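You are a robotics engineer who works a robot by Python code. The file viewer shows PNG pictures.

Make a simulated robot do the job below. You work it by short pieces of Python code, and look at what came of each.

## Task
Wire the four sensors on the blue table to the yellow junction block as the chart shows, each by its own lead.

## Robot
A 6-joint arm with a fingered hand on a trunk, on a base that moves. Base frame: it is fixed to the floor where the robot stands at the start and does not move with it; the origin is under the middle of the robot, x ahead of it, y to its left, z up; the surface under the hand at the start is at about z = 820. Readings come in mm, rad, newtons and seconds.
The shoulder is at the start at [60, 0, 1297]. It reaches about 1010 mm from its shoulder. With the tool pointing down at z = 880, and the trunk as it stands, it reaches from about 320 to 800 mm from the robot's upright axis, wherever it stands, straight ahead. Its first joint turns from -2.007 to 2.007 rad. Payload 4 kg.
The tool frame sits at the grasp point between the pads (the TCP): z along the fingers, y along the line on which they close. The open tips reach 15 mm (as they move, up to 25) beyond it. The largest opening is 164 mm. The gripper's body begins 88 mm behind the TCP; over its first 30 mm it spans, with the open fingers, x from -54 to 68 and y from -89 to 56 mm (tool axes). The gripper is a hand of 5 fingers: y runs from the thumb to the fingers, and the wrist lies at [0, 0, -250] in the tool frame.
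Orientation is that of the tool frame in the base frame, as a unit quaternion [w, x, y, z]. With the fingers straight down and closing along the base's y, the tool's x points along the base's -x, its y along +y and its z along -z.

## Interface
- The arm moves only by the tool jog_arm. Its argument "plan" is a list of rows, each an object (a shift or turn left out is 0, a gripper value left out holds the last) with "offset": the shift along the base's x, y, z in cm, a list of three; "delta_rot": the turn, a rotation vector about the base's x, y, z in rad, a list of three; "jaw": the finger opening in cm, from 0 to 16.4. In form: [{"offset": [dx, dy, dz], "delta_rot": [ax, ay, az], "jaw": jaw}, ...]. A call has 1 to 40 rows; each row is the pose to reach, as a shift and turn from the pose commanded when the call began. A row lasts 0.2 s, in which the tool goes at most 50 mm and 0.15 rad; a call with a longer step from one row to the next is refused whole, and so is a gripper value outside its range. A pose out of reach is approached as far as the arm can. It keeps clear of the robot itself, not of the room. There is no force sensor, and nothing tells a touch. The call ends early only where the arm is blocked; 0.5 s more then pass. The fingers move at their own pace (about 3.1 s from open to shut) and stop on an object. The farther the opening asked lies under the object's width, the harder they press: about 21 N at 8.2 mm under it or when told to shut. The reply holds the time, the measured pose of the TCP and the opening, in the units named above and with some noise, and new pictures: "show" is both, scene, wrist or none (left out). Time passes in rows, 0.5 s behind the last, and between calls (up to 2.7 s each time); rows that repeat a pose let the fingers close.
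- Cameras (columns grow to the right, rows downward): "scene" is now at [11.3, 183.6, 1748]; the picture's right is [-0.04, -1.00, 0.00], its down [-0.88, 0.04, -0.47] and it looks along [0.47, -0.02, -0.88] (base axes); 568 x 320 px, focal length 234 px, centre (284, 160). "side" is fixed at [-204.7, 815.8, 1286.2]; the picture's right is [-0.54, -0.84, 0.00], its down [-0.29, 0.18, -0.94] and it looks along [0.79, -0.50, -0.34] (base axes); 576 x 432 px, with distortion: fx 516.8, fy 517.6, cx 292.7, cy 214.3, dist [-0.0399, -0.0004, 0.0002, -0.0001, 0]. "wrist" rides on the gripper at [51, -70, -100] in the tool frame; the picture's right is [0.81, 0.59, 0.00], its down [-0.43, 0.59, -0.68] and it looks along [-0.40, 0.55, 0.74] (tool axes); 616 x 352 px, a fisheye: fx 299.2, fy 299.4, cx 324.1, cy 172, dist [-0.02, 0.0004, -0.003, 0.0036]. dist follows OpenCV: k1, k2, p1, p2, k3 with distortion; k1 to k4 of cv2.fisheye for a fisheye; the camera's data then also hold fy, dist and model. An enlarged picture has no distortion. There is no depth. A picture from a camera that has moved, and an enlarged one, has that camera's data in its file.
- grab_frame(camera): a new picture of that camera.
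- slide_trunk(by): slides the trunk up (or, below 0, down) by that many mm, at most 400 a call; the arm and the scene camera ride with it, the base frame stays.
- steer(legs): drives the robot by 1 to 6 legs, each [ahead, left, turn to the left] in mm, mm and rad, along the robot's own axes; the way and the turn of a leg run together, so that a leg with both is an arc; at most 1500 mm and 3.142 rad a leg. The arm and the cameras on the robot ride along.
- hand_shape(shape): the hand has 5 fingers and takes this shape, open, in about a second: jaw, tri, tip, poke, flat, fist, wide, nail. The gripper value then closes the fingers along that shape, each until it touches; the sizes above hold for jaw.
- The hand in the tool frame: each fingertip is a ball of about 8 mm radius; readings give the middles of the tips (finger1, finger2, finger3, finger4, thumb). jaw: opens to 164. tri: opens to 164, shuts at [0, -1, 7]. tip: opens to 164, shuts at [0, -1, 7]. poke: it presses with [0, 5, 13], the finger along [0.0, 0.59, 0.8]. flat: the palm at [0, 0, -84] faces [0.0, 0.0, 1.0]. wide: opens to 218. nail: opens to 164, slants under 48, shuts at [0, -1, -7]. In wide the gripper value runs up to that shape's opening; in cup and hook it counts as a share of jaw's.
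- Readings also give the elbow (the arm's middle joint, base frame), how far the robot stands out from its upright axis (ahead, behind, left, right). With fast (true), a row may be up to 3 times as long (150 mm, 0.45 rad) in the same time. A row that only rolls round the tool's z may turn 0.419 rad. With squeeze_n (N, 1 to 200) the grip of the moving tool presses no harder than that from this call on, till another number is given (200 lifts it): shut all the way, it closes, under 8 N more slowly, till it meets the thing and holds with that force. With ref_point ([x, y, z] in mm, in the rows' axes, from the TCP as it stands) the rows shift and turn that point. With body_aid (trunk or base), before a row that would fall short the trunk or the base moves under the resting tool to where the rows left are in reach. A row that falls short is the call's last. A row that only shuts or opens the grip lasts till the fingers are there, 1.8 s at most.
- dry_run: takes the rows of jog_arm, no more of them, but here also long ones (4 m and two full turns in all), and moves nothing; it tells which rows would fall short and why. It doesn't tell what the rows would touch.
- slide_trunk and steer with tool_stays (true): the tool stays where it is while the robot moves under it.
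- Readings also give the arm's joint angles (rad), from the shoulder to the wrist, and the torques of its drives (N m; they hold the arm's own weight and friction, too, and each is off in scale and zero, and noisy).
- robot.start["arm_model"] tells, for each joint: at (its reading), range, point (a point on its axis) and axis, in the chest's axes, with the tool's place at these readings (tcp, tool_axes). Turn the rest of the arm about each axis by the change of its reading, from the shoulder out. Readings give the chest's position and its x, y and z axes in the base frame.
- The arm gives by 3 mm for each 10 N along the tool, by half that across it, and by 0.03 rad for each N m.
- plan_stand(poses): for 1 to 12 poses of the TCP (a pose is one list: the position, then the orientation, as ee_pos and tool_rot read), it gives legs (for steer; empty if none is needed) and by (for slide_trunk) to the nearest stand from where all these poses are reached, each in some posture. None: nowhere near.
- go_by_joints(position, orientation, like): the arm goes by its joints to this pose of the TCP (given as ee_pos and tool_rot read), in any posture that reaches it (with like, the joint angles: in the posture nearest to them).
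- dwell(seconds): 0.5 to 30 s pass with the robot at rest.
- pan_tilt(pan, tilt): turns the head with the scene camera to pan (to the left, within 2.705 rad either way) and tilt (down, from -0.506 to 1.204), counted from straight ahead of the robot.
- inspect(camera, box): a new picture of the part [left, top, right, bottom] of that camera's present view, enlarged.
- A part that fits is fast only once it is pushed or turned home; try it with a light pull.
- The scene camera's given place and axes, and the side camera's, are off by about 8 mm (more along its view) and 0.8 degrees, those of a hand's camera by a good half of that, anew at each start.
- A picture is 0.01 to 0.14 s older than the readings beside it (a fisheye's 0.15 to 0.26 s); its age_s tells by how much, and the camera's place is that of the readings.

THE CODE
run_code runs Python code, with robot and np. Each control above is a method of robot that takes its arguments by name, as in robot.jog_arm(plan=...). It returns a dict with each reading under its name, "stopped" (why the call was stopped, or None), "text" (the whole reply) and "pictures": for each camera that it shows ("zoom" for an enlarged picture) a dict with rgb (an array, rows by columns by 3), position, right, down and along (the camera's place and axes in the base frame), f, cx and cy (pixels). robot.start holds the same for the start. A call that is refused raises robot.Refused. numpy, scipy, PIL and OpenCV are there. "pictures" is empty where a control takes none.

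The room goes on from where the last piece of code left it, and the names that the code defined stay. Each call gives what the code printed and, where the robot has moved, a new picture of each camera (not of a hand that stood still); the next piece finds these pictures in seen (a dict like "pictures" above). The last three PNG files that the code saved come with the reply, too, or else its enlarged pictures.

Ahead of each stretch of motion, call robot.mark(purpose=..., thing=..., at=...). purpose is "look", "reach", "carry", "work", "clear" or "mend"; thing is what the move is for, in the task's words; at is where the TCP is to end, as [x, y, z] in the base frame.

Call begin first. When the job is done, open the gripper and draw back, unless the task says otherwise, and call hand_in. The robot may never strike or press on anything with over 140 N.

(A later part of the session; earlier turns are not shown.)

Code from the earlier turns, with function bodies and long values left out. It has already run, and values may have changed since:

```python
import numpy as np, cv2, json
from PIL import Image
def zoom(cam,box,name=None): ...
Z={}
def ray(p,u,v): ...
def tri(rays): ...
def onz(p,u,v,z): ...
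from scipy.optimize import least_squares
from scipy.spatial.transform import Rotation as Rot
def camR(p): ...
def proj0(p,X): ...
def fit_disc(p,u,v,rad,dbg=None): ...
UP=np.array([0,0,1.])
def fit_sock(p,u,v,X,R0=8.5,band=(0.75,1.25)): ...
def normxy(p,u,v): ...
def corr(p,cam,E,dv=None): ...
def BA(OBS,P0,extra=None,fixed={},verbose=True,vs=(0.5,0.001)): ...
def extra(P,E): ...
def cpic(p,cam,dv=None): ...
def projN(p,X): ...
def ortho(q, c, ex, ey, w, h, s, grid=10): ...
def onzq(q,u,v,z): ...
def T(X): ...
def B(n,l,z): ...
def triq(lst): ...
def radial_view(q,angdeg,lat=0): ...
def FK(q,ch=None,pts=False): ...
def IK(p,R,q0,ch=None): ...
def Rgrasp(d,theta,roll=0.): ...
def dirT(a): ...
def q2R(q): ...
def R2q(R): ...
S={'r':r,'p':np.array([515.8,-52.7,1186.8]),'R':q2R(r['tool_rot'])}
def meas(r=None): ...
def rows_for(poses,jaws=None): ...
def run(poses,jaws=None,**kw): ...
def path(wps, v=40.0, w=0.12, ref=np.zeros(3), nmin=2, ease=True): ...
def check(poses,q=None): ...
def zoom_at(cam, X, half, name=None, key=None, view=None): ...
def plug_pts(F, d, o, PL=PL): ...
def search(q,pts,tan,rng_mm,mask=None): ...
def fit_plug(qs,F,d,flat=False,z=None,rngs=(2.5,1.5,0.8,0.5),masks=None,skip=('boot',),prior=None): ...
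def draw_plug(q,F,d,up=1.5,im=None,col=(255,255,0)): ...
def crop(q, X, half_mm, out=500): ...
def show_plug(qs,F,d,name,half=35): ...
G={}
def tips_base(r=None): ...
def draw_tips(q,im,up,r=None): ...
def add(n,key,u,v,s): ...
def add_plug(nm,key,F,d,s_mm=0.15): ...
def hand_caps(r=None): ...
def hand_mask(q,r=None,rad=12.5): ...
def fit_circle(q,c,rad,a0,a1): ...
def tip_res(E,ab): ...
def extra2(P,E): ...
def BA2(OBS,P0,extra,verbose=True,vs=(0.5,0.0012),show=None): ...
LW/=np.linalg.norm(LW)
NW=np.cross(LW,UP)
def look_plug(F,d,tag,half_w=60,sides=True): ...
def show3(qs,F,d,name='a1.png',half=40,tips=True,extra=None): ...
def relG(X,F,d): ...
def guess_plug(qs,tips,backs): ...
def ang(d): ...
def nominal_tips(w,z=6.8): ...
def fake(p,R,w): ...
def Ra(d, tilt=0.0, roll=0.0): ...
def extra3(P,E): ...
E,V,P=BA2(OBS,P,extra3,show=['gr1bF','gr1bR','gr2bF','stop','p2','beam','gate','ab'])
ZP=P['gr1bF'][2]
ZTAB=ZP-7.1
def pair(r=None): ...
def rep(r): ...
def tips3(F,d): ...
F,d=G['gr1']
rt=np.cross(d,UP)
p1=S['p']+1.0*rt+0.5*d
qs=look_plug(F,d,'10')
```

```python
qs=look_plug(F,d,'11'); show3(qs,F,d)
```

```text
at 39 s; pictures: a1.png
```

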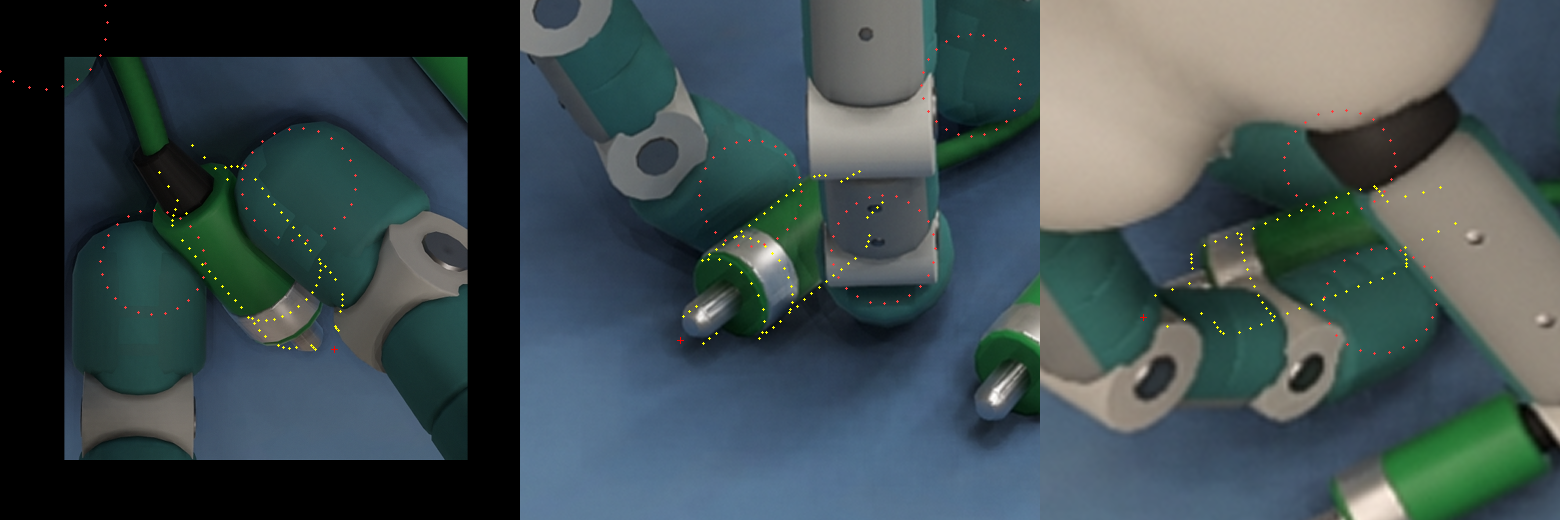

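```python
robot.mark(purpose='carry',thing='green lead plug',at=B(-60,200,880).tolist())
p0=S['p'].copy()
r=run([(p0+h*UP,S['R']) for h in (3,9,18,28,36,40)],[2.2]*6); tips3(F,d)
```

```text
t 41.0 stopped None tcp(T) [-318.47  196.78  876.9 ] err [-0.61  0.44 -0.74] rot err mrad [-1.28  3.67  3.3 ] w 21.4
  q [-1.05  0.61  0.    1.68 -0.05  0.89 -0.87] tq [  2.   -18.23  -0.52  -8.79  -0.1   -0.01  -0.01] chest z 1097.6
  tips f2,f3,th [[11.3, 15.3, 7.0], [-10.8, 15.7, 7.3], [-0.1, -19.2, 6.9]]
  rel [[-26.9, -11.0, 41.7], [-26.5, 11.1, 41.3], [-61.3, 0.5, 43.5]]
at 41 s; pictures: scene, wrist, side
```

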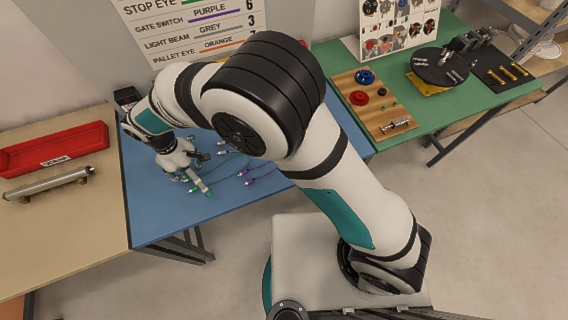

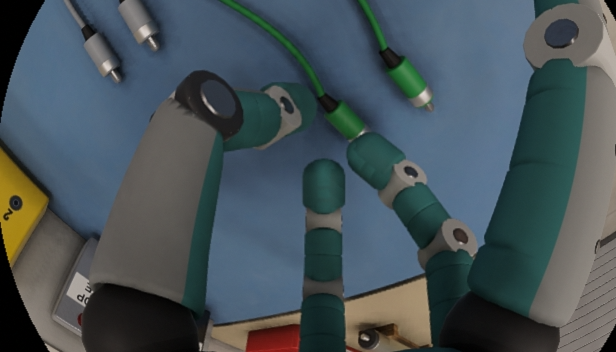

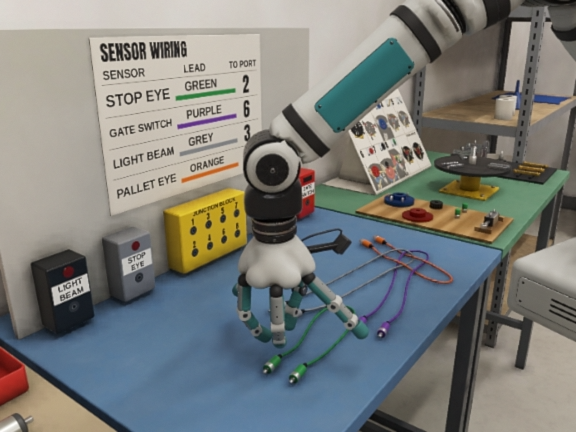

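```python
F=F+40*UP-2*d
qs=look_plug(F,d,'12'); show3(qs,F,d)
```

```text
at 41 s; pictures: a1.png
```

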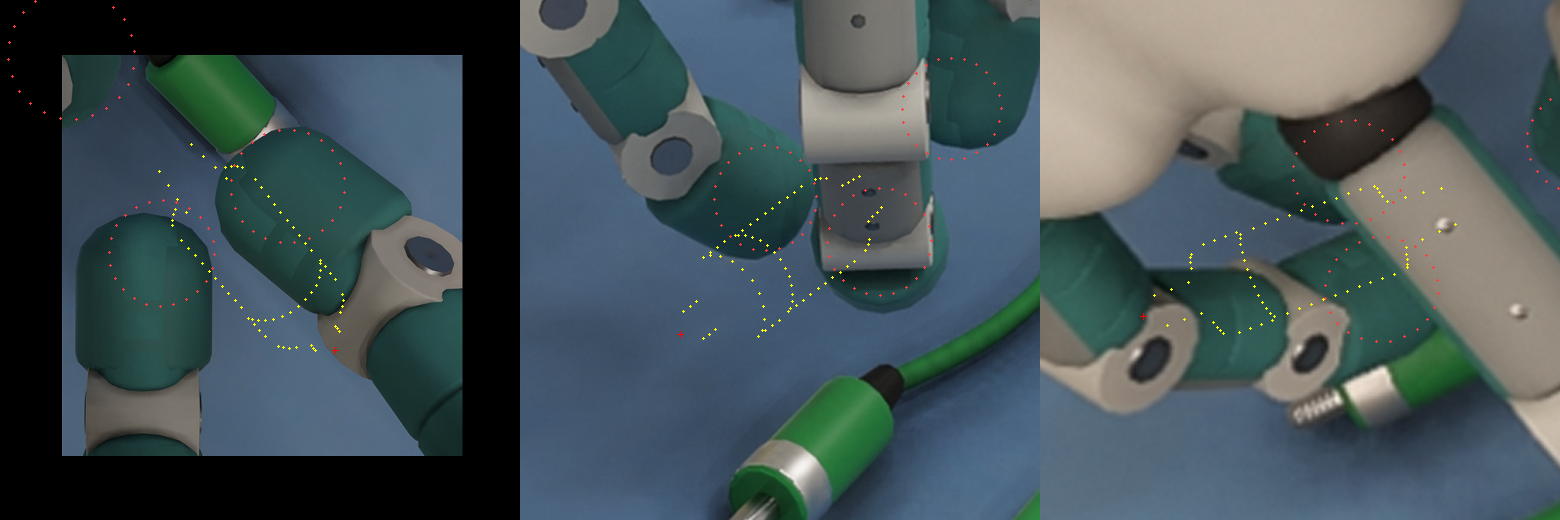

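```python
robot.mark(purpose='mend',thing='green lead plug',at=B(-319,195,837).tolist())
F,d=G['gr1']
zoom_at('wrist',F-14*d,60,None,'w13','w13'); zoom_at('side',F-14*d,48,None,'s13')
qw,qs_=cpic(Z['w13'],'wrist'),cpic(Z['s13'],'side')
Fs,ds=fit_plug([qs_],F,d,flat=True,z=ZP,rngs=(4,3,2,1.5,1,.5,.4)); Fw,dw=fit_plug([qw],Fs,ds,flat=True,z=ZP,rngs=(2.5,2,1.5,1,.5,.4),masks=[hand_mask(qw)])
print(T(Fw),ang(dw),T(Fs),ang(ds))
Image.fromarray(np.hstack([draw_plug(crop(qw,Fw-14*dw,30,500),Fw,dw,1),draw_plug(crop(qs_,Fs-14*ds,30,500),Fs,ds,1)])).save('a1.png')
```

```text
[-319.98  233.53  827.47] [97.65 -0.02] [-322.57  237.36  827.47] [97.64 -0.02]
at 41 s; pictures: a1.png
```

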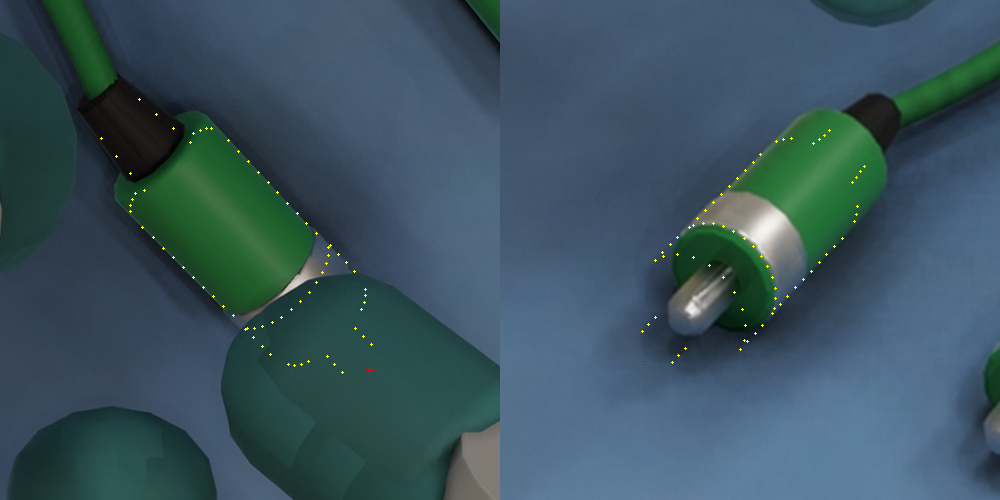

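```python
def score(qs,F,d,masks=None):
    t=0
    for j,q in enumerate(qs):
        pts,tan,tag=plug_pts(F,d,q['position']); tg,nr,wt,sc=search(q,pts,tan,0.6,None if masks is None else masks[j])
        e=np.abs(((projN(q,pts)-tg)*nr).sum(1))/sc; t+=(wt*np.exp(-(e/0.3)**2)).sum()
    return t
def fit_multi(qs,F,d,ss=(-8,-4,0,4,8),**kw):
    best=None
    for s in ss:
        F1,d1=fit_plug(qs,F+s*d,d,rngs=(3,2,1.2,.6,.4),**kw); sc=score(qs,F1,d1,kw.get('masks'))
        if best is None or sc>best[0]: best=(sc,F1,d1)
    return best[1],best[2]
Fs,ds=fit_multi([qs_],Fs,ds,flat=True,z=ZP); Fw,dw=fit_multi([qw],Fs,ds,ss=(-2,0,2),flat=True,z=ZP,masks=[hand_mask(qw)])
print(T(Fw),ang(dw),T(Fs),ang(ds))
Image.fromarray(np.hstack([draw_plug(crop(qw,Fw-14*dw,30,500),Fw,dw,1),draw_plug(crop(qs_,Fs-14*ds,30,500),Fs,ds,1)])).save('a1.png')
```

```text
[-319.55  230.75  827.48] [97.34 -0.05] [-321.44  230.32  827.47] [97.11  0.05]
at 41 s; pictures: a1.png
```

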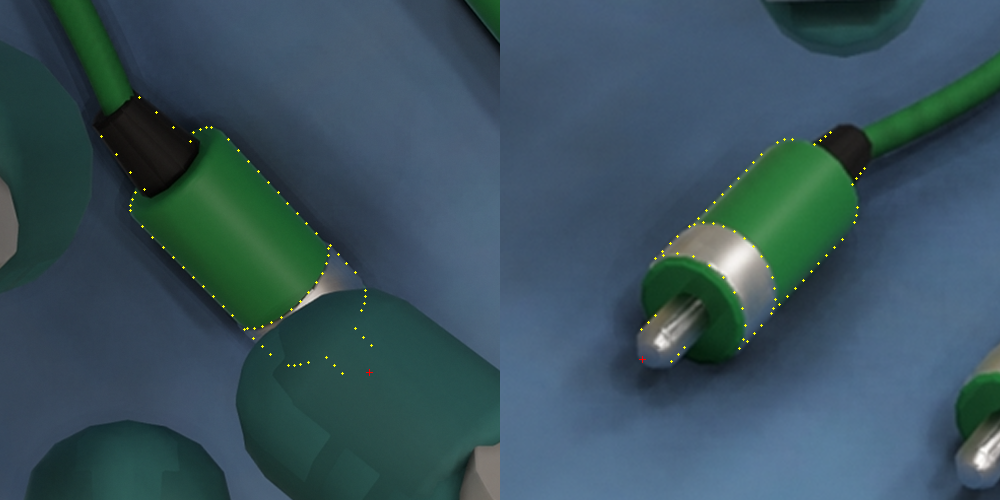

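```python
F,d=Fw,dw; d[2]=0; G['gr1']=(F,d); R=Ra(d,np.radians(-3)); ref=np.array([0,24.2,6.8])
X=F-17*d; X[2]=ZTAB+9.0
poses=path([(X+14*UP,R),(X,R)],v=9,ref=ref,nmin=7)
r=run(poses,[4.3]*len(poses)); tips3(F,d)
r=run([(S['p'],S['R'])]*5,[2.2]*5); tips3(F,d)
```

```text
t 42.8 stopped None tcp(T) [-314.95  189.98  838.2 ] err [-0.62 -0.3   0.78] rot err mrad [-3.25 -0.18 -4.71] w 42.4
  q [-1.04  0.67  0.    1.7  -0.06  0.8  -0.97] tq [  1.49 -19.2    0.11  -8.17   0.03  -0.09  -0.08] chest z 1097.7
  tips f2,f3,th [[17.2, 23.7, 6.2], [-17.7, 23.2, 7.5], [0.5, -30.2, 6.6]]
  rel [[-17.6, -17.8, 3.2], [-18.4, 17.1, 1.9], [-71.5, -1.3, 5.8]]
t 45.3 stopped None tcp(T) [-315.27  190.    838.1 ] err [-0.94 -0.28  0.68] rot err mrad [ 0.63  0.8  -4.69] w 23.0
  q [-1.04  0.67  0.    1.7  -0.06  0.8  -0.98] tq [  1.02 -17.58  -0.04  -8.01  -0.06  -0.25  -0.04] chest z 1097.6
  tips f2,f3,th [[13.2, 18.3, 7.6], [-12.7, 18.4, 7.2], [0.1, -19.7, 6.7]]
  rel [[-23.0, -14.1, 2.1], [-23.0, 11.8, 2.5], [-61.0, -1.2, 4.9]]
at 45 s; pictures: scene, wrist, side
```

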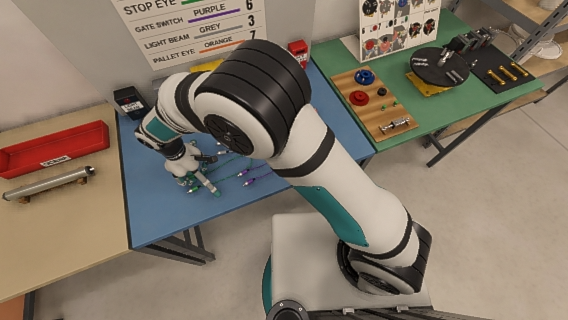

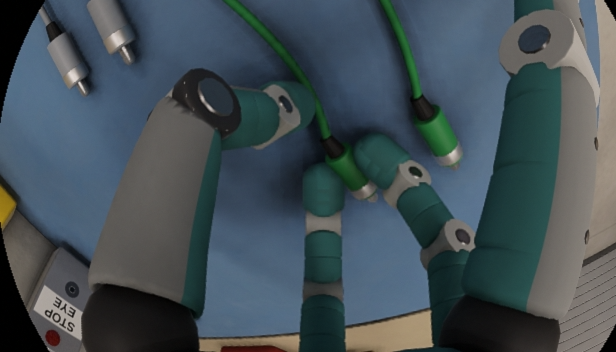

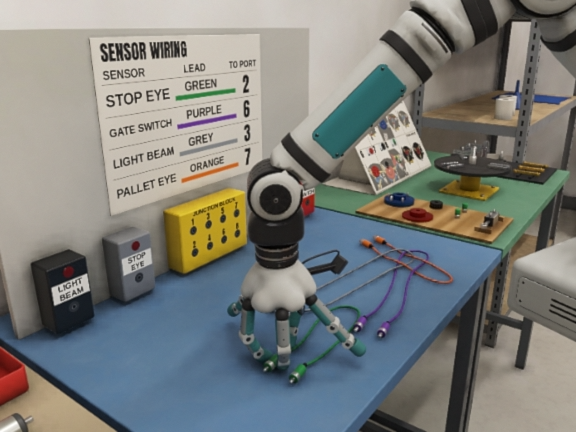

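```python
qs=look_plug(F,d,'14'); show3(qs,F,d)
```

```text
at 45 s; pictures: a1.png
```

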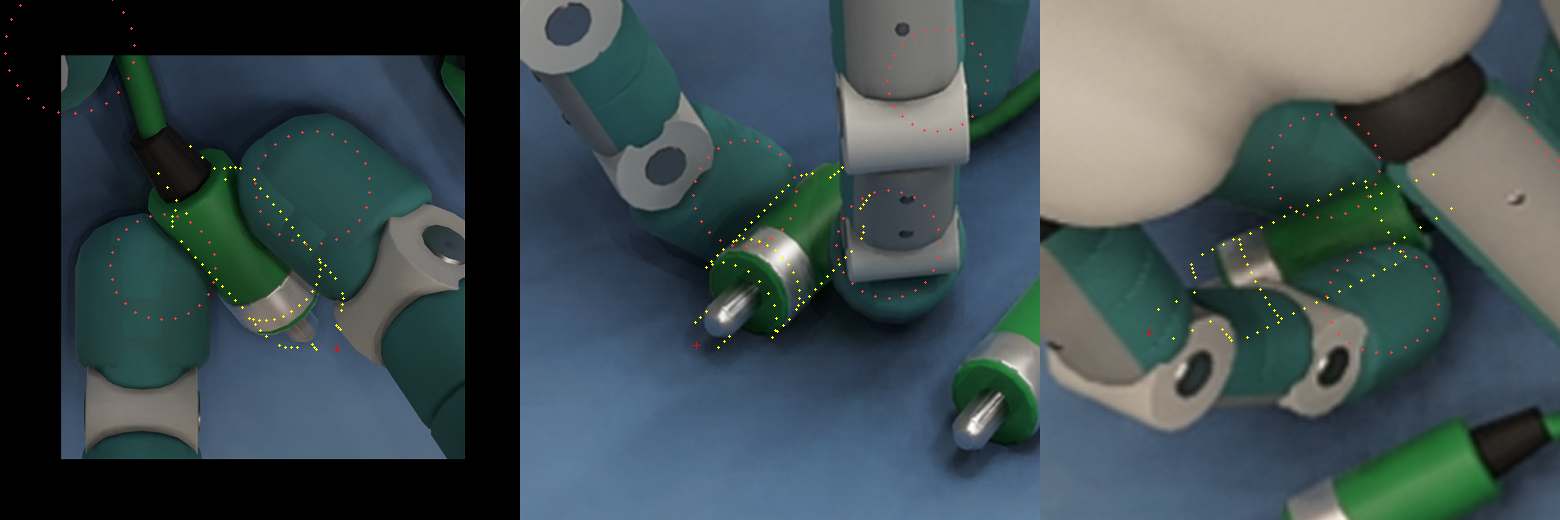

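```python
robot.mark(purpose='carry',thing='green lead plug',at=B(-60,200,880).tolist())
p0=S['p'].copy()
r=run([(p0+h*UP,S['R']) for h in (3,8,15,23,30,35)]); tips3(F,d)
```

```text
t 47.0 stopped None tcp(T) [-315.76  190.4   872.9 ] err [-1.43  0.12  0.48] rot err mrad [ 0.63  0.8  -4.69] w 22.1
  q [-1.04  0.61  0.    1.7  -0.06  0.87 -0.98] tq [  2.58 -18.46   0.6   -8.93  -0.1    0.03  -0.06] chest z 1097.6
  tips f2,f3,th [[13.1, 14.5, 7.2], [-12.9, 15.3, 6.2], [0.1, -19.7, 6.7]]
  rel [[-26.3, -14.4, 37.5], [-25.6, 11.6, 38.4], [-60.5, -1.6, 39.7]]
at 47 s; pictures: scene, wrist, side
```

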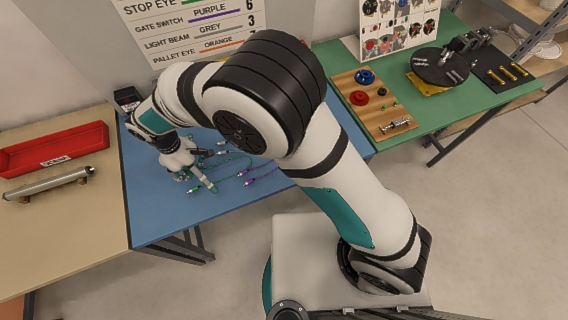

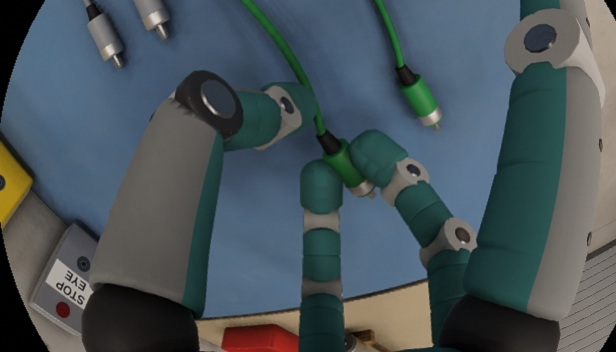

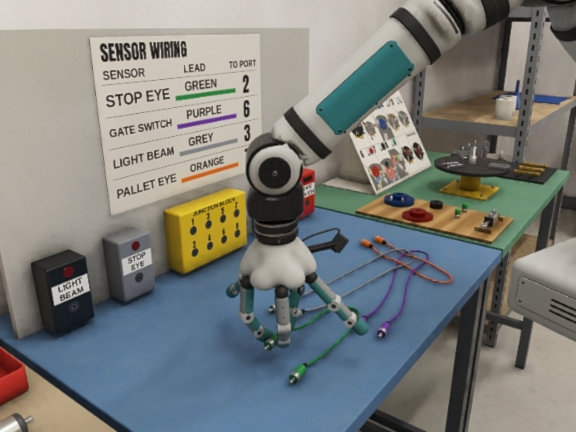

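```python
F=F+35*UP-4*d
qs=look_plug(F,d,'15'); show3(qs,F,d)
```

```text
at 47 s; pictures: a1.png
```

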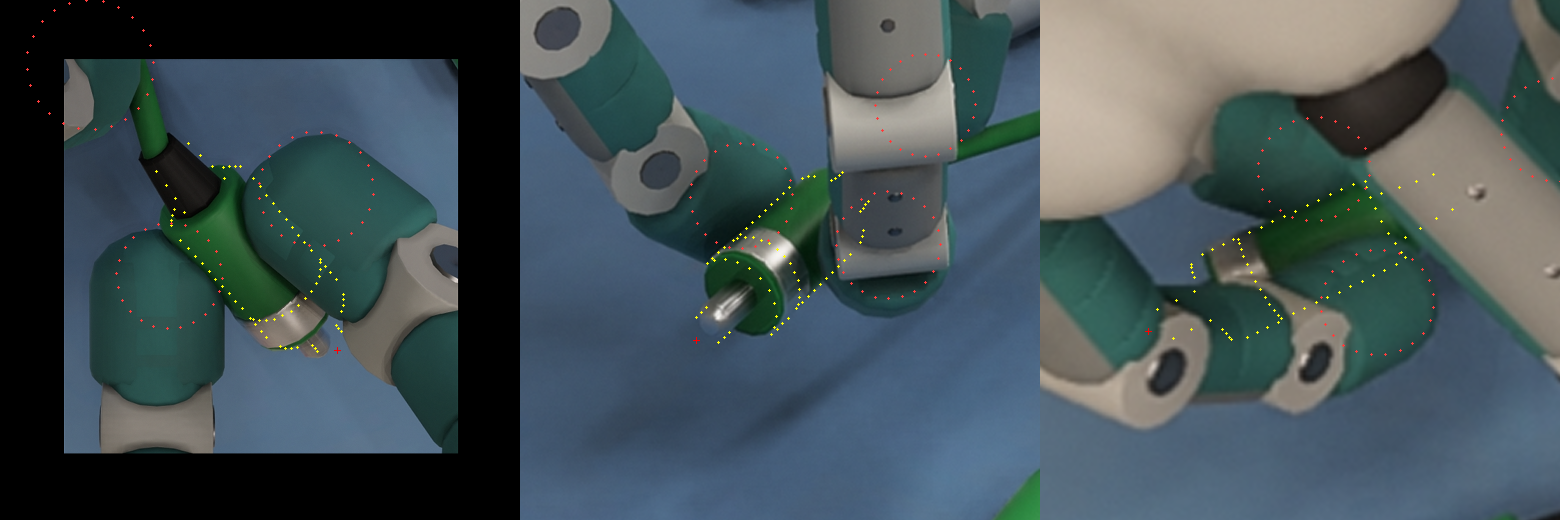

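```python
def tool_from_pic(p):
    # tool pose that goes with a wrist picture (reported camera pose and nominal mount)
    Rc=camR(p); R=Rc@RCT.T; return np.array(p['position'])-R@PCT,R
p0,R0=np.array(robot.start['ee_pos']),q2R(robot.start['tool_rot'])
cz=np.array([-51,70,100.]); 
RCs=[];PCs=[]
for k,rk in [('w2_f','r2'),('w9','r9'),('w10','r10'),('w11','r11'),('w14','r14'),('w15','r15'),('w6','r6')]:
    p_,R_=meas(S[rk]); RCs.append(R_.T@camR(Z[k])); PCs.append(R_.T@(Z[k]['position']-p_)); print(k,PCs[-1],1000*Rot.from_matrix(RCs[-1]@RCs[0].T).as_rotvec())
RCT=Rot.from_matrix(np.array(RCs)).mean().as_matrix(); PCT=np.mean(PCs,0); print(PCT,RCT.T)
m=hand_mask(qs[0],rad=11.5)
Fw,dw=fit_multi([qs[0]],F,d,ss=(-2,0,2),masks=[m]); print(T(Fw),ang(dw))
ms=hand_mask(qs[1],rad=0.1)
Fs,ds=fit_multi([qs[1]],Fw,dw,ss=(-3,0,3),prior=lambda F_,d_:np.r_[(F_-Fw)/3,(d_-dw)/0.1]); print(T(Fs),ang(ds))
pt,Rt=tool_from_pic(Z['w15']); print('in hand',Rt.T@(Fw-pt),Rt.T@dw)
Image.fromarray(np.hstack([draw_plug(crop(qs[0],Fw-14*dw,30,600),Fw,dw,1),draw_plug(crop(qs[1],Fs-14*ds,30,600),Fs,ds,1)])).save('a1.png')
```

```text
w2_f [  51.75  -69.36 -100.55] [0. 0. 0.]
w9 [  50.16  -70.21 -101.68] [0.74 1.18 0.85]
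w10 [ 50.18 -70.18 -99.28] [-0.47  1.77 -0.56]
w11 [  49.73  -69.9  -100.7 ] [-0.97  1.64 -0.65]
w14 [  49.36  -71.23 -100.15] [-0.17  2.76 -1.  ]
w15 [  48.61  -69.86 -100.92] [ 0.5   2.69 -1.1 ]
w6 [ 50.04 -70.46 -99.72] [-2.97  1.52 -2.49]
[  49.98  -70.17 -100.43] [[ 0.81  0.59 -0.  ]
 [-0.43  0.6  -0.68]
 [-0.4   0.55  0.74]]
[-318.63  225.26  863.01] [99.78 -0.22]
[-317.97  223.43  862.24] [94.43  0.04]
in hand [-0.24 35.19  8.41] [ 0.05  1.   -0.05]
at 47 s; pictures: a1.png
```

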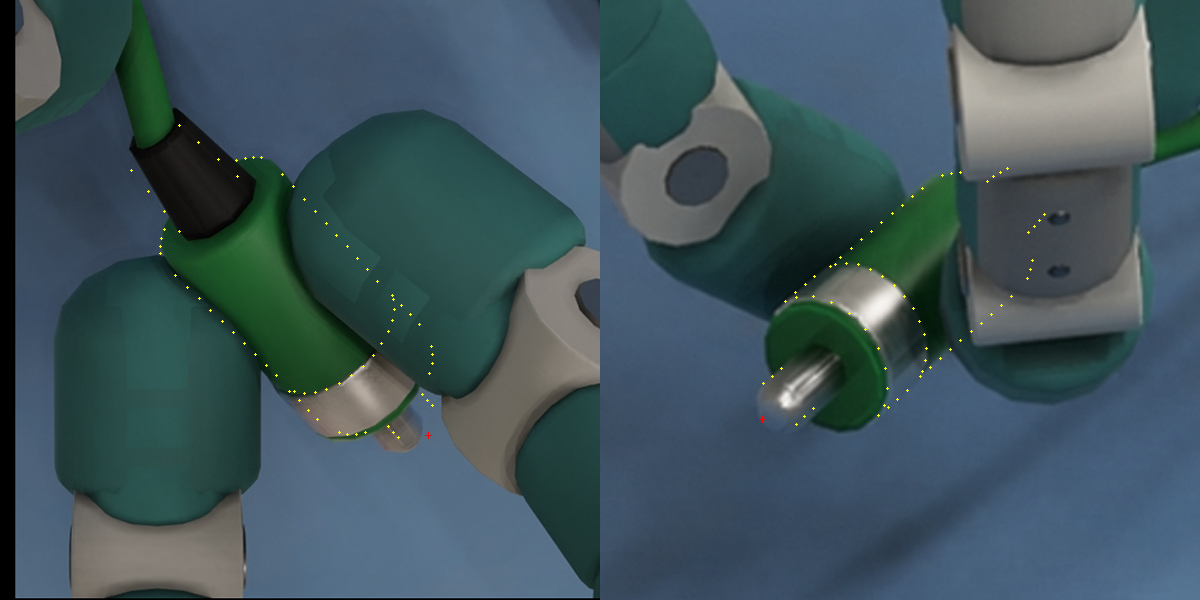

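```python
_plug_pts0=plug_pts
def plug_pts(F,d,o,PL=PL):
    pts,tan,tag=_plug_pts0(F,d,o,PL); pts=list(pts);tan=list(tan)
    d=d/np.linalg.norm(d); C=F+7.7*d; v=o-C; v/=np.linalg.norm(v); e1=d-(d@v)*v; e1/=np.linalg.norm(e1); e2=np.cross(v,e1)
    for a in np.radians(np.linspace(-75,75,9)):
        X=C+2.45*(np.cos(a)*e1+np.sin(a)*e2)
        # hidden behind the body?
        w=o-X; t=-((X-F)@d)/(w@d); Y=X+t*w
        if 0<t<1 and np.linalg.norm(Y-F)<7.4: continue
        pts.append(X);tan.append(-np.sin(a)*e1+np.cos(a)*e2);tag.append('tip')
    return np.array(pts),np.array(tan),tag
def teal_mask(q,er_mm=0.9,dist=None):
    im=cv2.GaussianBlur(q['rgb'],(0,0),1.2); h=cv2.cvtColor(im,cv2.COLOR_RGB2HSV_FULL).astype(float); hue=h[...,0]*360/256
    m=((hue>152)&(hue<196)&(h[...,1]>70)).astype(np.uint8)
    sc=q['f']/(dist or 160); k=max(1,int(round(er_mm*sc)))
    m=cv2.morphologyEx(m,cv2.MORPH_CLOSE,np.ones((5,5)))
    return cv2.erode(m,cv2.getStructuringElement(cv2.MORPH_ELLIPSE,(2*k+1,2*k+1)))>0
def tmask(q,X,er=0.5): return teal_mask(q,er,(X-q['position'])@q['along'])
m=tmask(qs[0],Fw)
Fw,dw=fit_multi([qs[0]],Fs,ds,ss=(-2,0,2),masks=[m],skip=()); print(T(Fw),ang(dw))
Fs,ds=fit_multi([qs[1]],Fw,dw,ss=(-3,0,3),masks=[tmask(qs[1],Fw)],prior=lambda F_,d_:np.r_[(F_-Fw)/3,(d_-dw)/0.1],skip=('boot','rear')); print(T(Fs),ang(ds))
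pt,Rt=tool_from_pic(Z['w15']); print('in hand',Rt.T@(Fw-pt),Rt.T@dw)
Image.fromarray(np.hstack([draw_plug(crop(qs[0],Fw-14*dw,30,600),Fw,dw,1),draw_plug(crop(qs[1],Fs-14*ds,30,600),Fs,ds,1)])).save('a1.png')
```

```text
[-317.05  225.38  862.88] [95.27 -1.25]
[-315.88  225.95  858.35] [106.07   3.34]
in hand [-1.82 35.12  8.55] [-0.03  1.   -0.03]
at 47 s; pictures: a1.png
```

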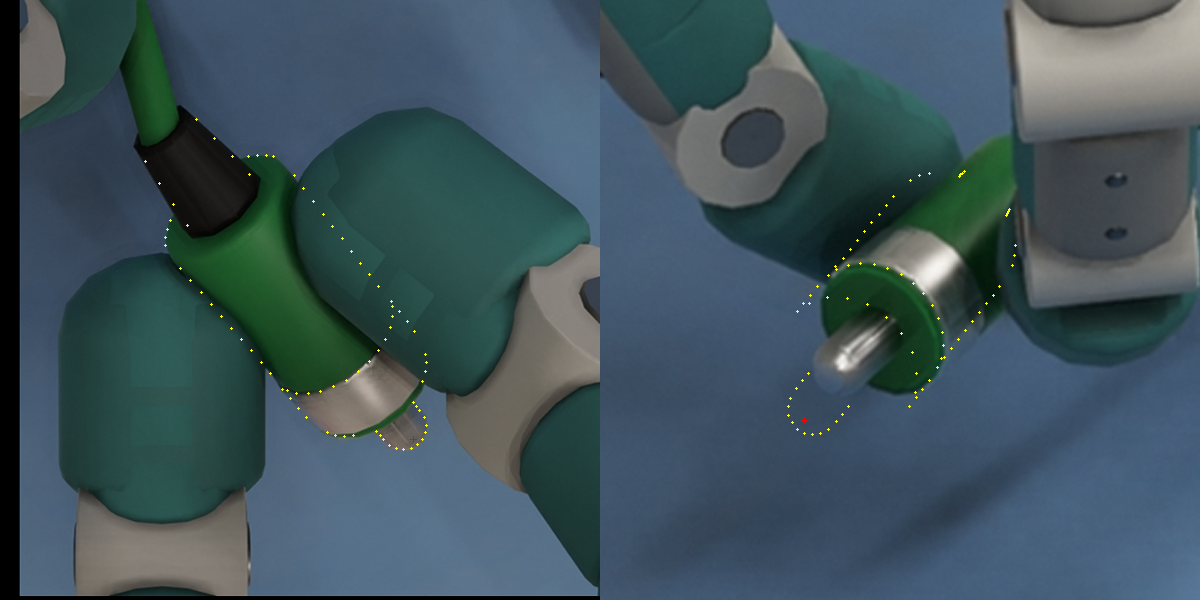

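```python
HF,Hd=Rt.T@(Fw-pt),Rt.T@dw
tipH=HF+10*Hd
robot.mark(purpose='carry',thing='green lead plug to STOP EYE',at=(P['stop']-60*NW).tolist())
Rg=Ra(NW,np.radians(8))
wps=[(B(-285,262,905),Ra(dirT(70),np.radians(0))),(B(-160,240,905),Ra(dirT(20),np.radians(4))),(P['stop']-45*NW+8*UP,Rg),(P['stop']-20*NW,Rg)]
poses=path(wps,v=30,w=0.11,ref=tipH); check(poses)
r=run(poses)
```

```text
22 rows; q min [-1.05  0.59  0.    0.67 -0.08  0.88 -0.94] max [-0.85  1.19  0.    1.68  0.01  1.16  0.54] step [0.02 0.07 0.   0.11 0.02 0.05 0.11]
t 52.2 stopped None tcp(T) [-65.95 200.72 866.2 ] err [-0.03 -1.39 -1.41] rot err mrad [-1.15 -0.23 -0.08] w 22.2
  q [-0.85  1.18  0.    0.69 -0.07  1.15  0.52] tq [  1.57 -26.74   0.29 -10.77  -0.08  -0.14  -0.15] chest z 1098.3
  tips f2,f3,th [[11.7, 15.3, 6.9], [-10.9, 14.2, 5.9], [0.1, -19.7, 6.7]]
at 52 s; pictures: scene, wrist, side
```

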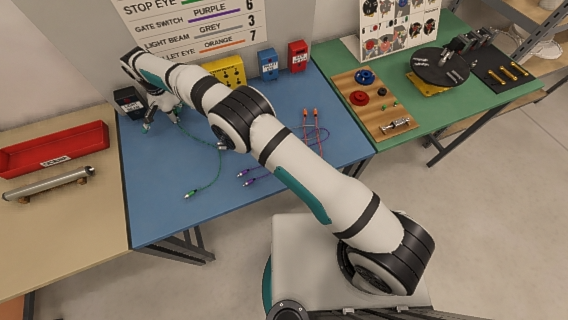

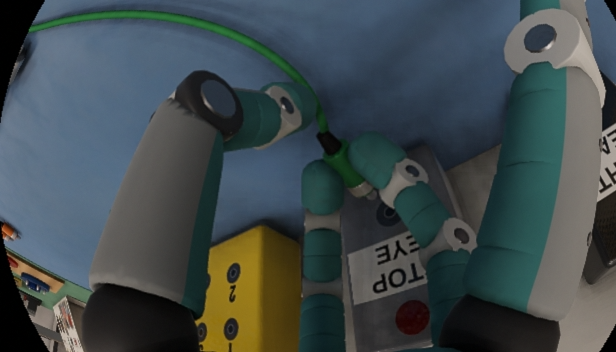

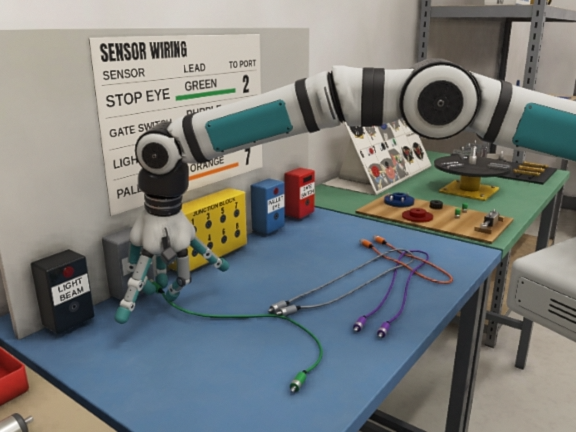

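```python
def shifted(q,t):
    q2=dict(q); q2['position']=q['position']+t; return q2
def look_sock(sock,tag,side=True):
    global HF,Hd
    pw=robot.grab_frame(camera='wrist')['pictures']['wrist']; pt,Rt=tool_from_pic(pw); F=pt+Rt@HF; d=Rt@Hd
    zoom_at('wrist',(F-14*d)*0.6+P[sock]*0.4,68,None,'w'+tag,'w'+tag); zoom_at('side',F,48,None,'s'+tag)
    S['r'+tag]=S['r']; return F,d,cpic(Z['w'+tag],'wrist'),cpic(Z['s'+tag],'side')
def draw_sock(q,X,im,R0=(9,3.3)):
    for rr in R0:
        for a in np.linspace(0,2*np.pi,24,endpoint=False):
            cv2.circle(im,tuple(int(round(x)) for x in projN(q,X+rr*(np.cos(a)*LW+np.sin(a)*UP))),1,(0,255,255),-1)
    return im
def show_ins(qw,qs_,F,d,sock,name='a1.png',half=42):
    ims=[]
    for q in (qw,qs_):
        c=crop(q,F,half,720); ims.append(draw_sock(c,P[sock],draw_plug(c,F,d,1)))
    Image.fromarray(np.hstack(ims)).save(name)
F,d,qw,qs_=look_sock('stop','16'); show_ins(qw,qs_,F,d,'stop')
```

```text
at 53 s; pictures: a1.png
```

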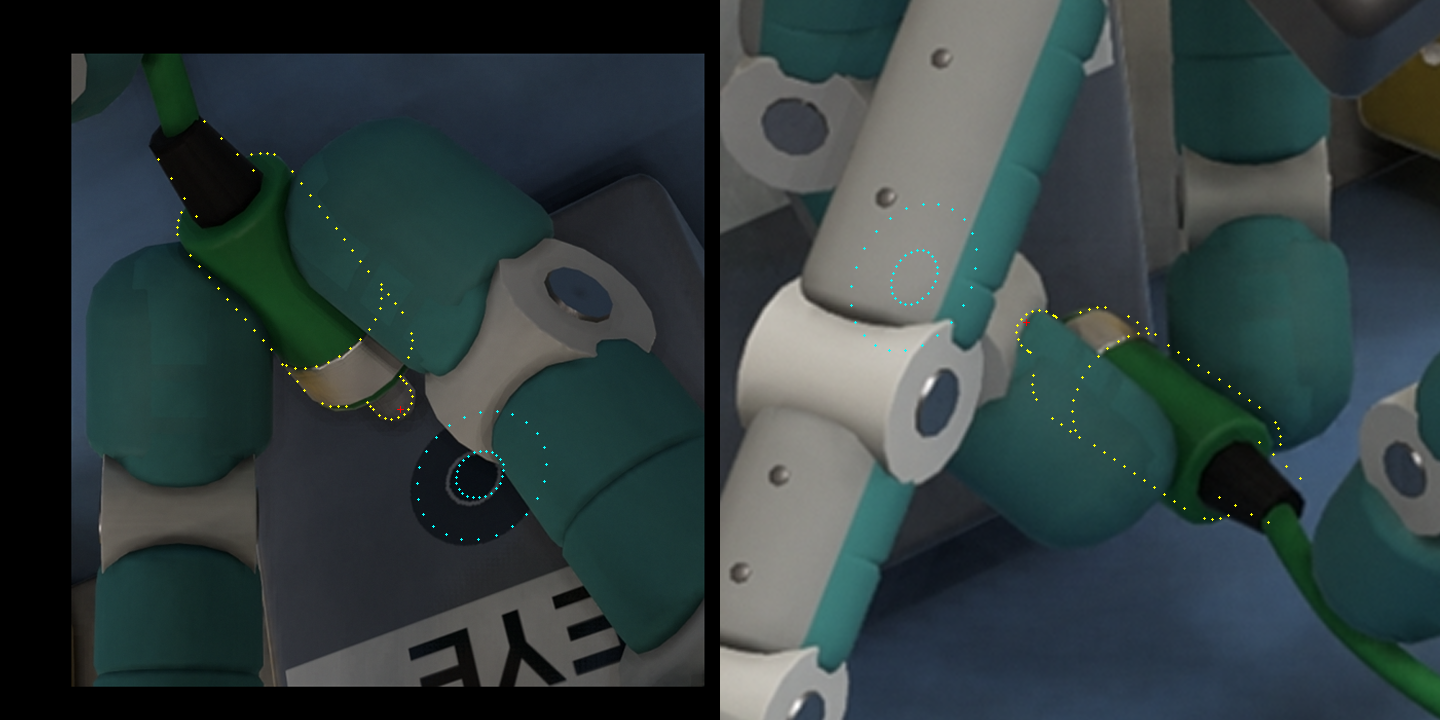

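```python
def sock_offset(q,X,mask=None,radii=(9.1,)):
    # shift of the camera (across the line of sight) that puts the socket X on its picture
    t=np.zeros(3); v=X-q['position']; v/=np.linalg.norm(v); e1=np.cross(v,UP);e1/=np.linalg.norm(e1);e2=np.cross(v,e1)
    a=np.linspace(0,2*np.pi,60,endpoint=False)[:,None]
    pts=np.vstack([X+rr*(np.cos(a)*LW+np.sin(a)*UP) for rr in radii]); tan=np.vstack([-np.sin(a)*LW+np.cos(a)*UP for rr in radii])
    for rg in (2.5,1.5,0.8,0.4):
        qq=shifted(q,t); tg,nr,wt,sc=search(qq,pts,tan,rg,mask)
        s=least_squares(lambda x:np.r_[((projN(qq,pts-x[0]*e1-x[1]*e2)-tg)*nr).sum(1)*wt/sc/0.15,x/5],[0,0],loss='cauchy')
        t=t+s.x[0]*e1+s.x[1]*e2
    return t,v,int((np.abs(s.fun[:-2])<1.5)[wt>0.3].sum())
def measure(sock,F,d,qw,qs_,use_side=True,sockt=None,name='a1.png',ss=(0,)):
    global HF,Hd
    X=P[sock]; m=tmask(qw,F)
    pw=dict(qw)
    Fw,dw=fit_multi([qw],F,d,ss=ss,masks=[m],skip=(),prior=lambda F_,d_:np.r_[(F_-F)/2,(d_-d)/0.15])
    # mask the plug itself when looking for the socket
    pm=np.zeros(m.shape,np.uint8); pts=plug_pts(Fw,dw,qw['position'])[0]; cv2.fillConvexPoly(pm,cv2.convexHull(projN(qw,pts).astype(np.int32)),1)
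    hm=cv2.dilate(((teal_mask(qw,0.1))|(pm>0)).astype(np.uint8),np.ones((7,7)))>0
    t,v,n=sock_offset(qw,X,hm)
    if sockt is not None: t=sockt
    Fj,dj=Fw+t,dw
    if use_side:
        Fs,ds=fit_plug([qs_],Fj,dj,rngs=(2,1.2,.6,.4),masks=[tmask(qs_,F)],skip=(),prior=lambda F_,d_:np.r_[(F_-Fj)/1.0,(d_-dj)/0.02])
        print('side says: centre shift (N,L,Z)',np.array([((Fs-14*ds)-(Fj-14*dj))@e for e in(NW,LW,UP)]),ang(ds))
    tip=Fj+10*dj; e=np.array([(tip-X)@u for u in (NW,LW,UP)])
    print('cam shift',np.array([t@u for u in (NW,LW,UP)]),'inliers',n,'| tip-socket (N,L,Z)',e,'yaw,pitch',ang(dj))
    show_ins(shifted(qw,t),qs_,Fj,dj,sock,name)
    key=[k for k in Z if Z[k]['rgb'] is qw['rgb']][0]; pt,Rt=tool_from_pic(Z[key]); HF,Hd=Rt.T@(Fw-pt),Rt.T@dw; print('in hand',HF,Hd)
    return e,dj,t
e,dj,t=measure('stop',F,d,qw,qs_)
```

```text
side says: centre shift (N,L,Z) [-0.4   0.2   0.26] [-4.23  7.97]
cam shift [ 0.07  0.89 -0.35] inliers 35 | tip-socket (N,L,Z) [-17.84  -0.51  -1.35] yaw,pitch [-1.02 10.87]
in hand [-1.93 35.78  8.89] [-0.02  1.   -0.05]
at 53 s; pictures: a1.png
```

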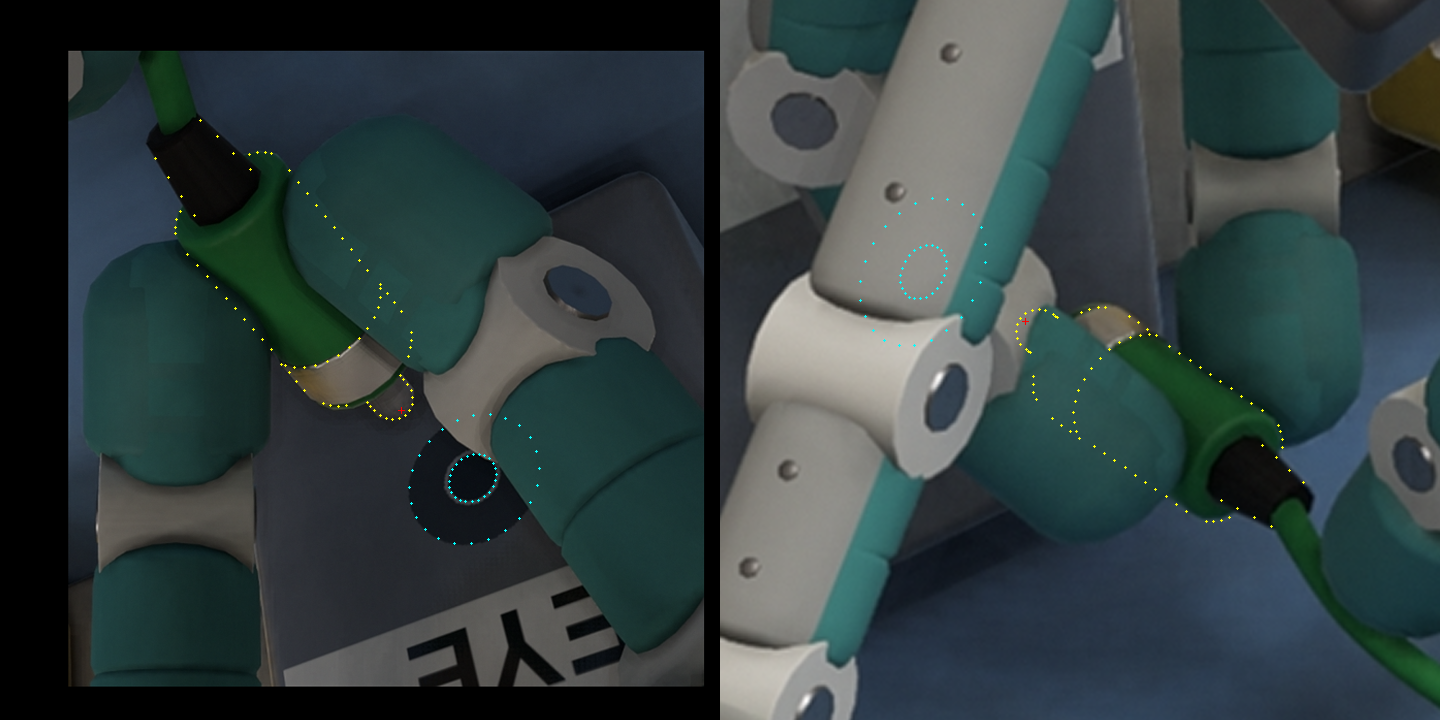

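```python
def knuckles(p=None,R=None):
    r=dict(S['r'])
    if p is not None: r['ee_pos']=p; r['tool_rot']=R2q(R)
    c=hand_caps(r); return np.array([[(j-P['stop'])@NW+9.5 for j in c[i][1:]] for i in (1,2)]).max(0)
print('knuckle N now (PIP,DIP,tip)',knuckles())
def tipcmd(): return S['p']+S['R']@(HF+10*Hd)
def evec(e): return e[0]*NW+e[1]*LW+e[2]*UP
robot.mark(purpose='work',thing='green lead plug into STOP EYE',at=(P['stop']-35*NW).tolist())
tipH=HF+10*Hd; Rg=Ra(NW,np.radians(11))
X=tipcmd()-evec(e)-1.5*NW
poses=path([(X,Rg)],v=6,ref=tipH); print('knuckles then',knuckles(*poses[-1]))
r=run(poses)
```

```text
knuckle N now (PIP,DIP,tip) [-22.21 -29.91 -40.24]
knuckles then [ -8.26 -14.27 -23.68]
t 54.7 stopped None tcp(T) [-49.08 201.47 864.8 ] err [ 0.54 -1.15 -1.73] rot err mrad [-2.86  2.72  2.  ] w 21.4
  q [-0.85  1.21  0.    0.64 -0.09  1.13  0.52] tq [  1.25 -26.77   0.01 -10.95  -0.1   -0.28  -0.05] chest z 1098.3
  tips f2,f3,th [[11.9, 16.3, 7.3], [-10.9, 15.3, 7.1], [0.1, -19.7, 6.7]]
at 55 s; pictures: scene, wrist, side
```

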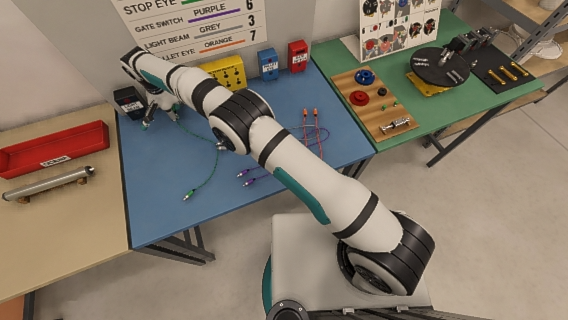

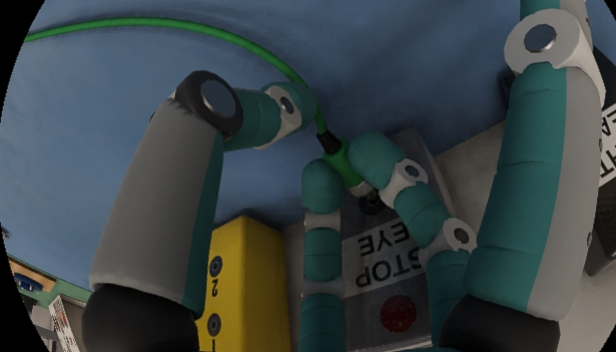

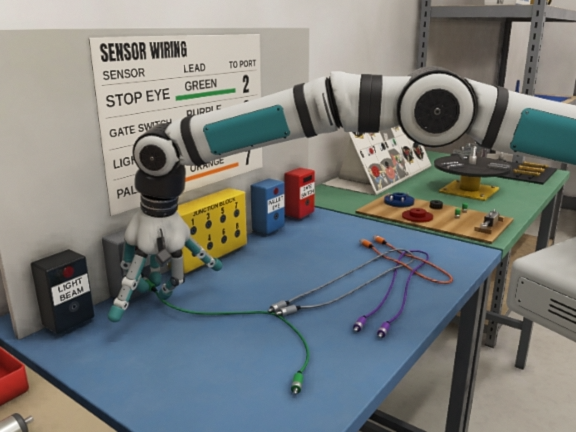

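```python
F,d,qw,qs_=look_sock('stop','17'); e,dj,t=measure('stop',F,d,qw,qs_); print(knuckles())
```

```text
side says: centre shift (N,L,Z) [-0.42  0.22  0.07] [ 0.94 16.66]
cam shift [ 0.04  0.35 -0.14] inliers 19 | tip-socket (N,L,Z) [-3.15  2.6   3.41] yaw,pitch [ 1.63 21.06]
in hand [-1.11 35.77  7.26] [ 0.02  0.98 -0.18]
[ -7.26 -12.96 -22.13]
at 55 s; pictures: a1.png
```

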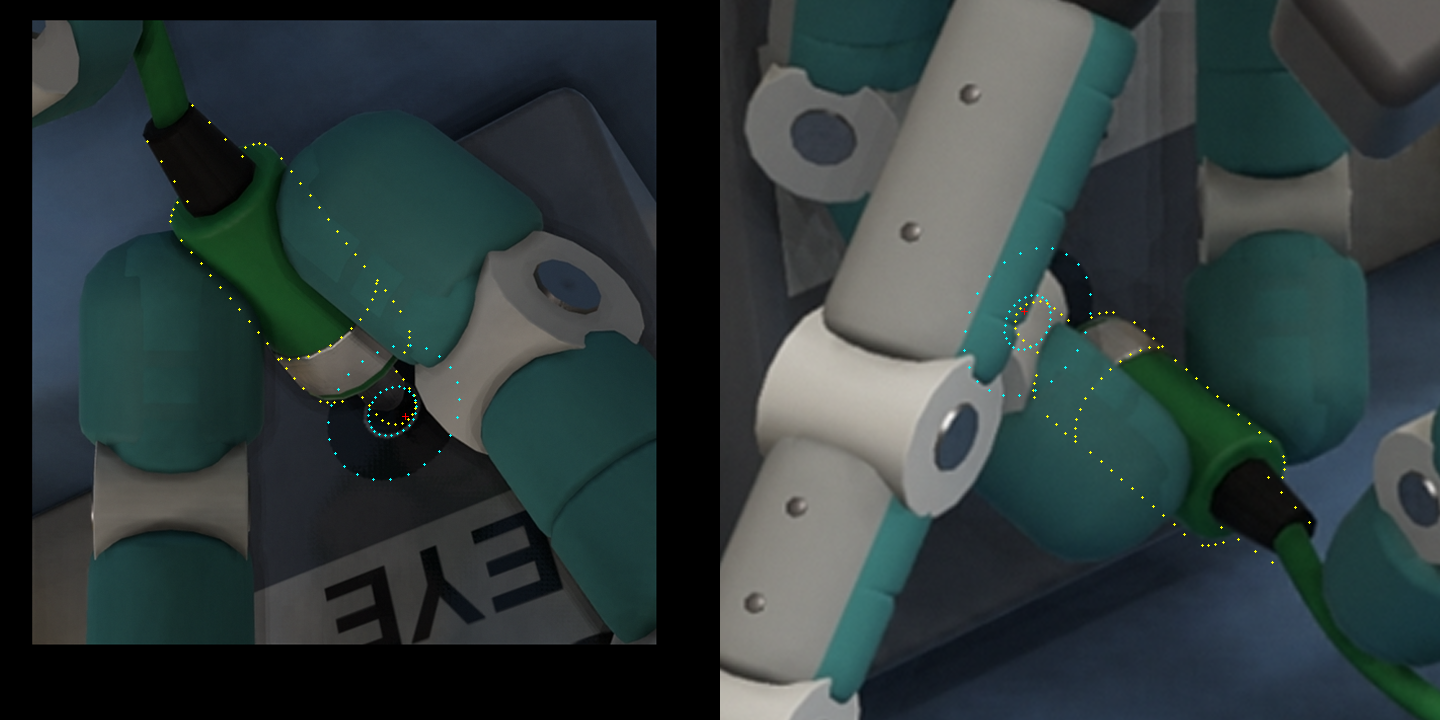

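```python
def bright(im,g=0.6): return (255*(im/255.)**g).astype(np.uint8)
def show_ins(qw,qs_,F,d,sock,name='a1.png',half=30):
    ims=[]
    for q,dr in ((qw,0),(qw,1),(qs_,1)):
        c=crop(q,F-(8 if q is qs_ else 4)*d,half if dr else 18,560); c['rgb']=bright(c['rgb'])
        ims.append(draw_sock(c,P[sock],draw_plug(c,F,d,1)) if dr else c['rgb'])
    Image.fromarray(np.hstack(ims)).save(name)
def measure(sock,F,d,qw,qs_,use_side=True,sockt=None,name='a1.png',ss=(0,),near=False,sF=1.5,sd=0.06,rngs=(1.5,1,.6,.4)):
    global HF,Hd
    X=P[sock]; m=tmask(qw,F); sk=('pin','tip','front') if near else ()
    best=None
    for s in ss:
        F0=F+s*d
        F1,d1=fit_plug([qw],F0,d,rngs=rngs,masks=[m],skip=sk,prior=lambda F_,d_:np.r_[(F_-F0)/sF,(d_-d)/sd]); sc=score([qw],F1,d1,[m])
        if best is None or sc>best[0]: best=(sc,F1,d1)
    _,Fw,dw=best
    pm=np.zeros(m.shape,np.uint8); pts=plug_pts(Fw,dw,qw['position'])[0]; cv2.fillConvexPoly(pm,cv2.convexHull(projN(qw,pts).astype(np.int32)),1)
    hm=cv2.dilate(((teal_mask(qw,0.1))|(pm>0)).astype(np.uint8),np.ones((7,7)))>0
    t,v,n=sock_offset(qw,X,hm)
    if sockt is not None: t=sockt
    Fj,dj=Fw+t,dw
    if use_side:
        Fs,ds=fit_plug([qs_],Fj,dj,rngs=(1.5,1,.6,.4),masks=[tmask(qs_,F)],skip=sk,prior=lambda F_,d_:np.r_[(F_-Fj)/1.0,(d_-dj)/0.02])
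        print('side says: centre shift (N,L,Z)',np.array([((Fs-14*ds)-(Fj-14*dj))@e for e in(NW,LW,UP)]),ang(ds))
    tip=Fj+10*dj; e=np.array([(tip-X)@u for u in (NW,LW,UP)])
    print('cam shift',np.array([t@u for u in (NW,LW,UP)]),'inliers',n,'| tip-socket (N,L,Z)',e,'yaw,pitch',ang(dj),'score',round(best[0]))
    show_ins(shifted(qw,t),qs_,Fj,dj,sock,name)
    key=[k for k in Z if Z[k]['rgb'] is qw['rgb']][0]; pt,Rt=tool_from_pic(Z[key]); HF,Hd=Rt.T@(Fw-pt),Rt.T@dw; print('in hand',HF,Hd)
    return e,dj,t
e,dj,t=measure('stop',F,d,qw,qs_,near=True)
```

```text
side says: centre shift (N,L,Z) [ 0.02 -0.12 -0.07] [-2.6  12.81]
cam shift [ 0.05  0.36 -0.14] inliers 20 | tip-socket (N,L,Z) [-2.43  0.91  0.27] yaw,pitch [-2.23 13.64] score 34
in hand [-2.16 35.74  9.19] [-0.04  1.   -0.05]
at 55 s; pictures: a1.png
```

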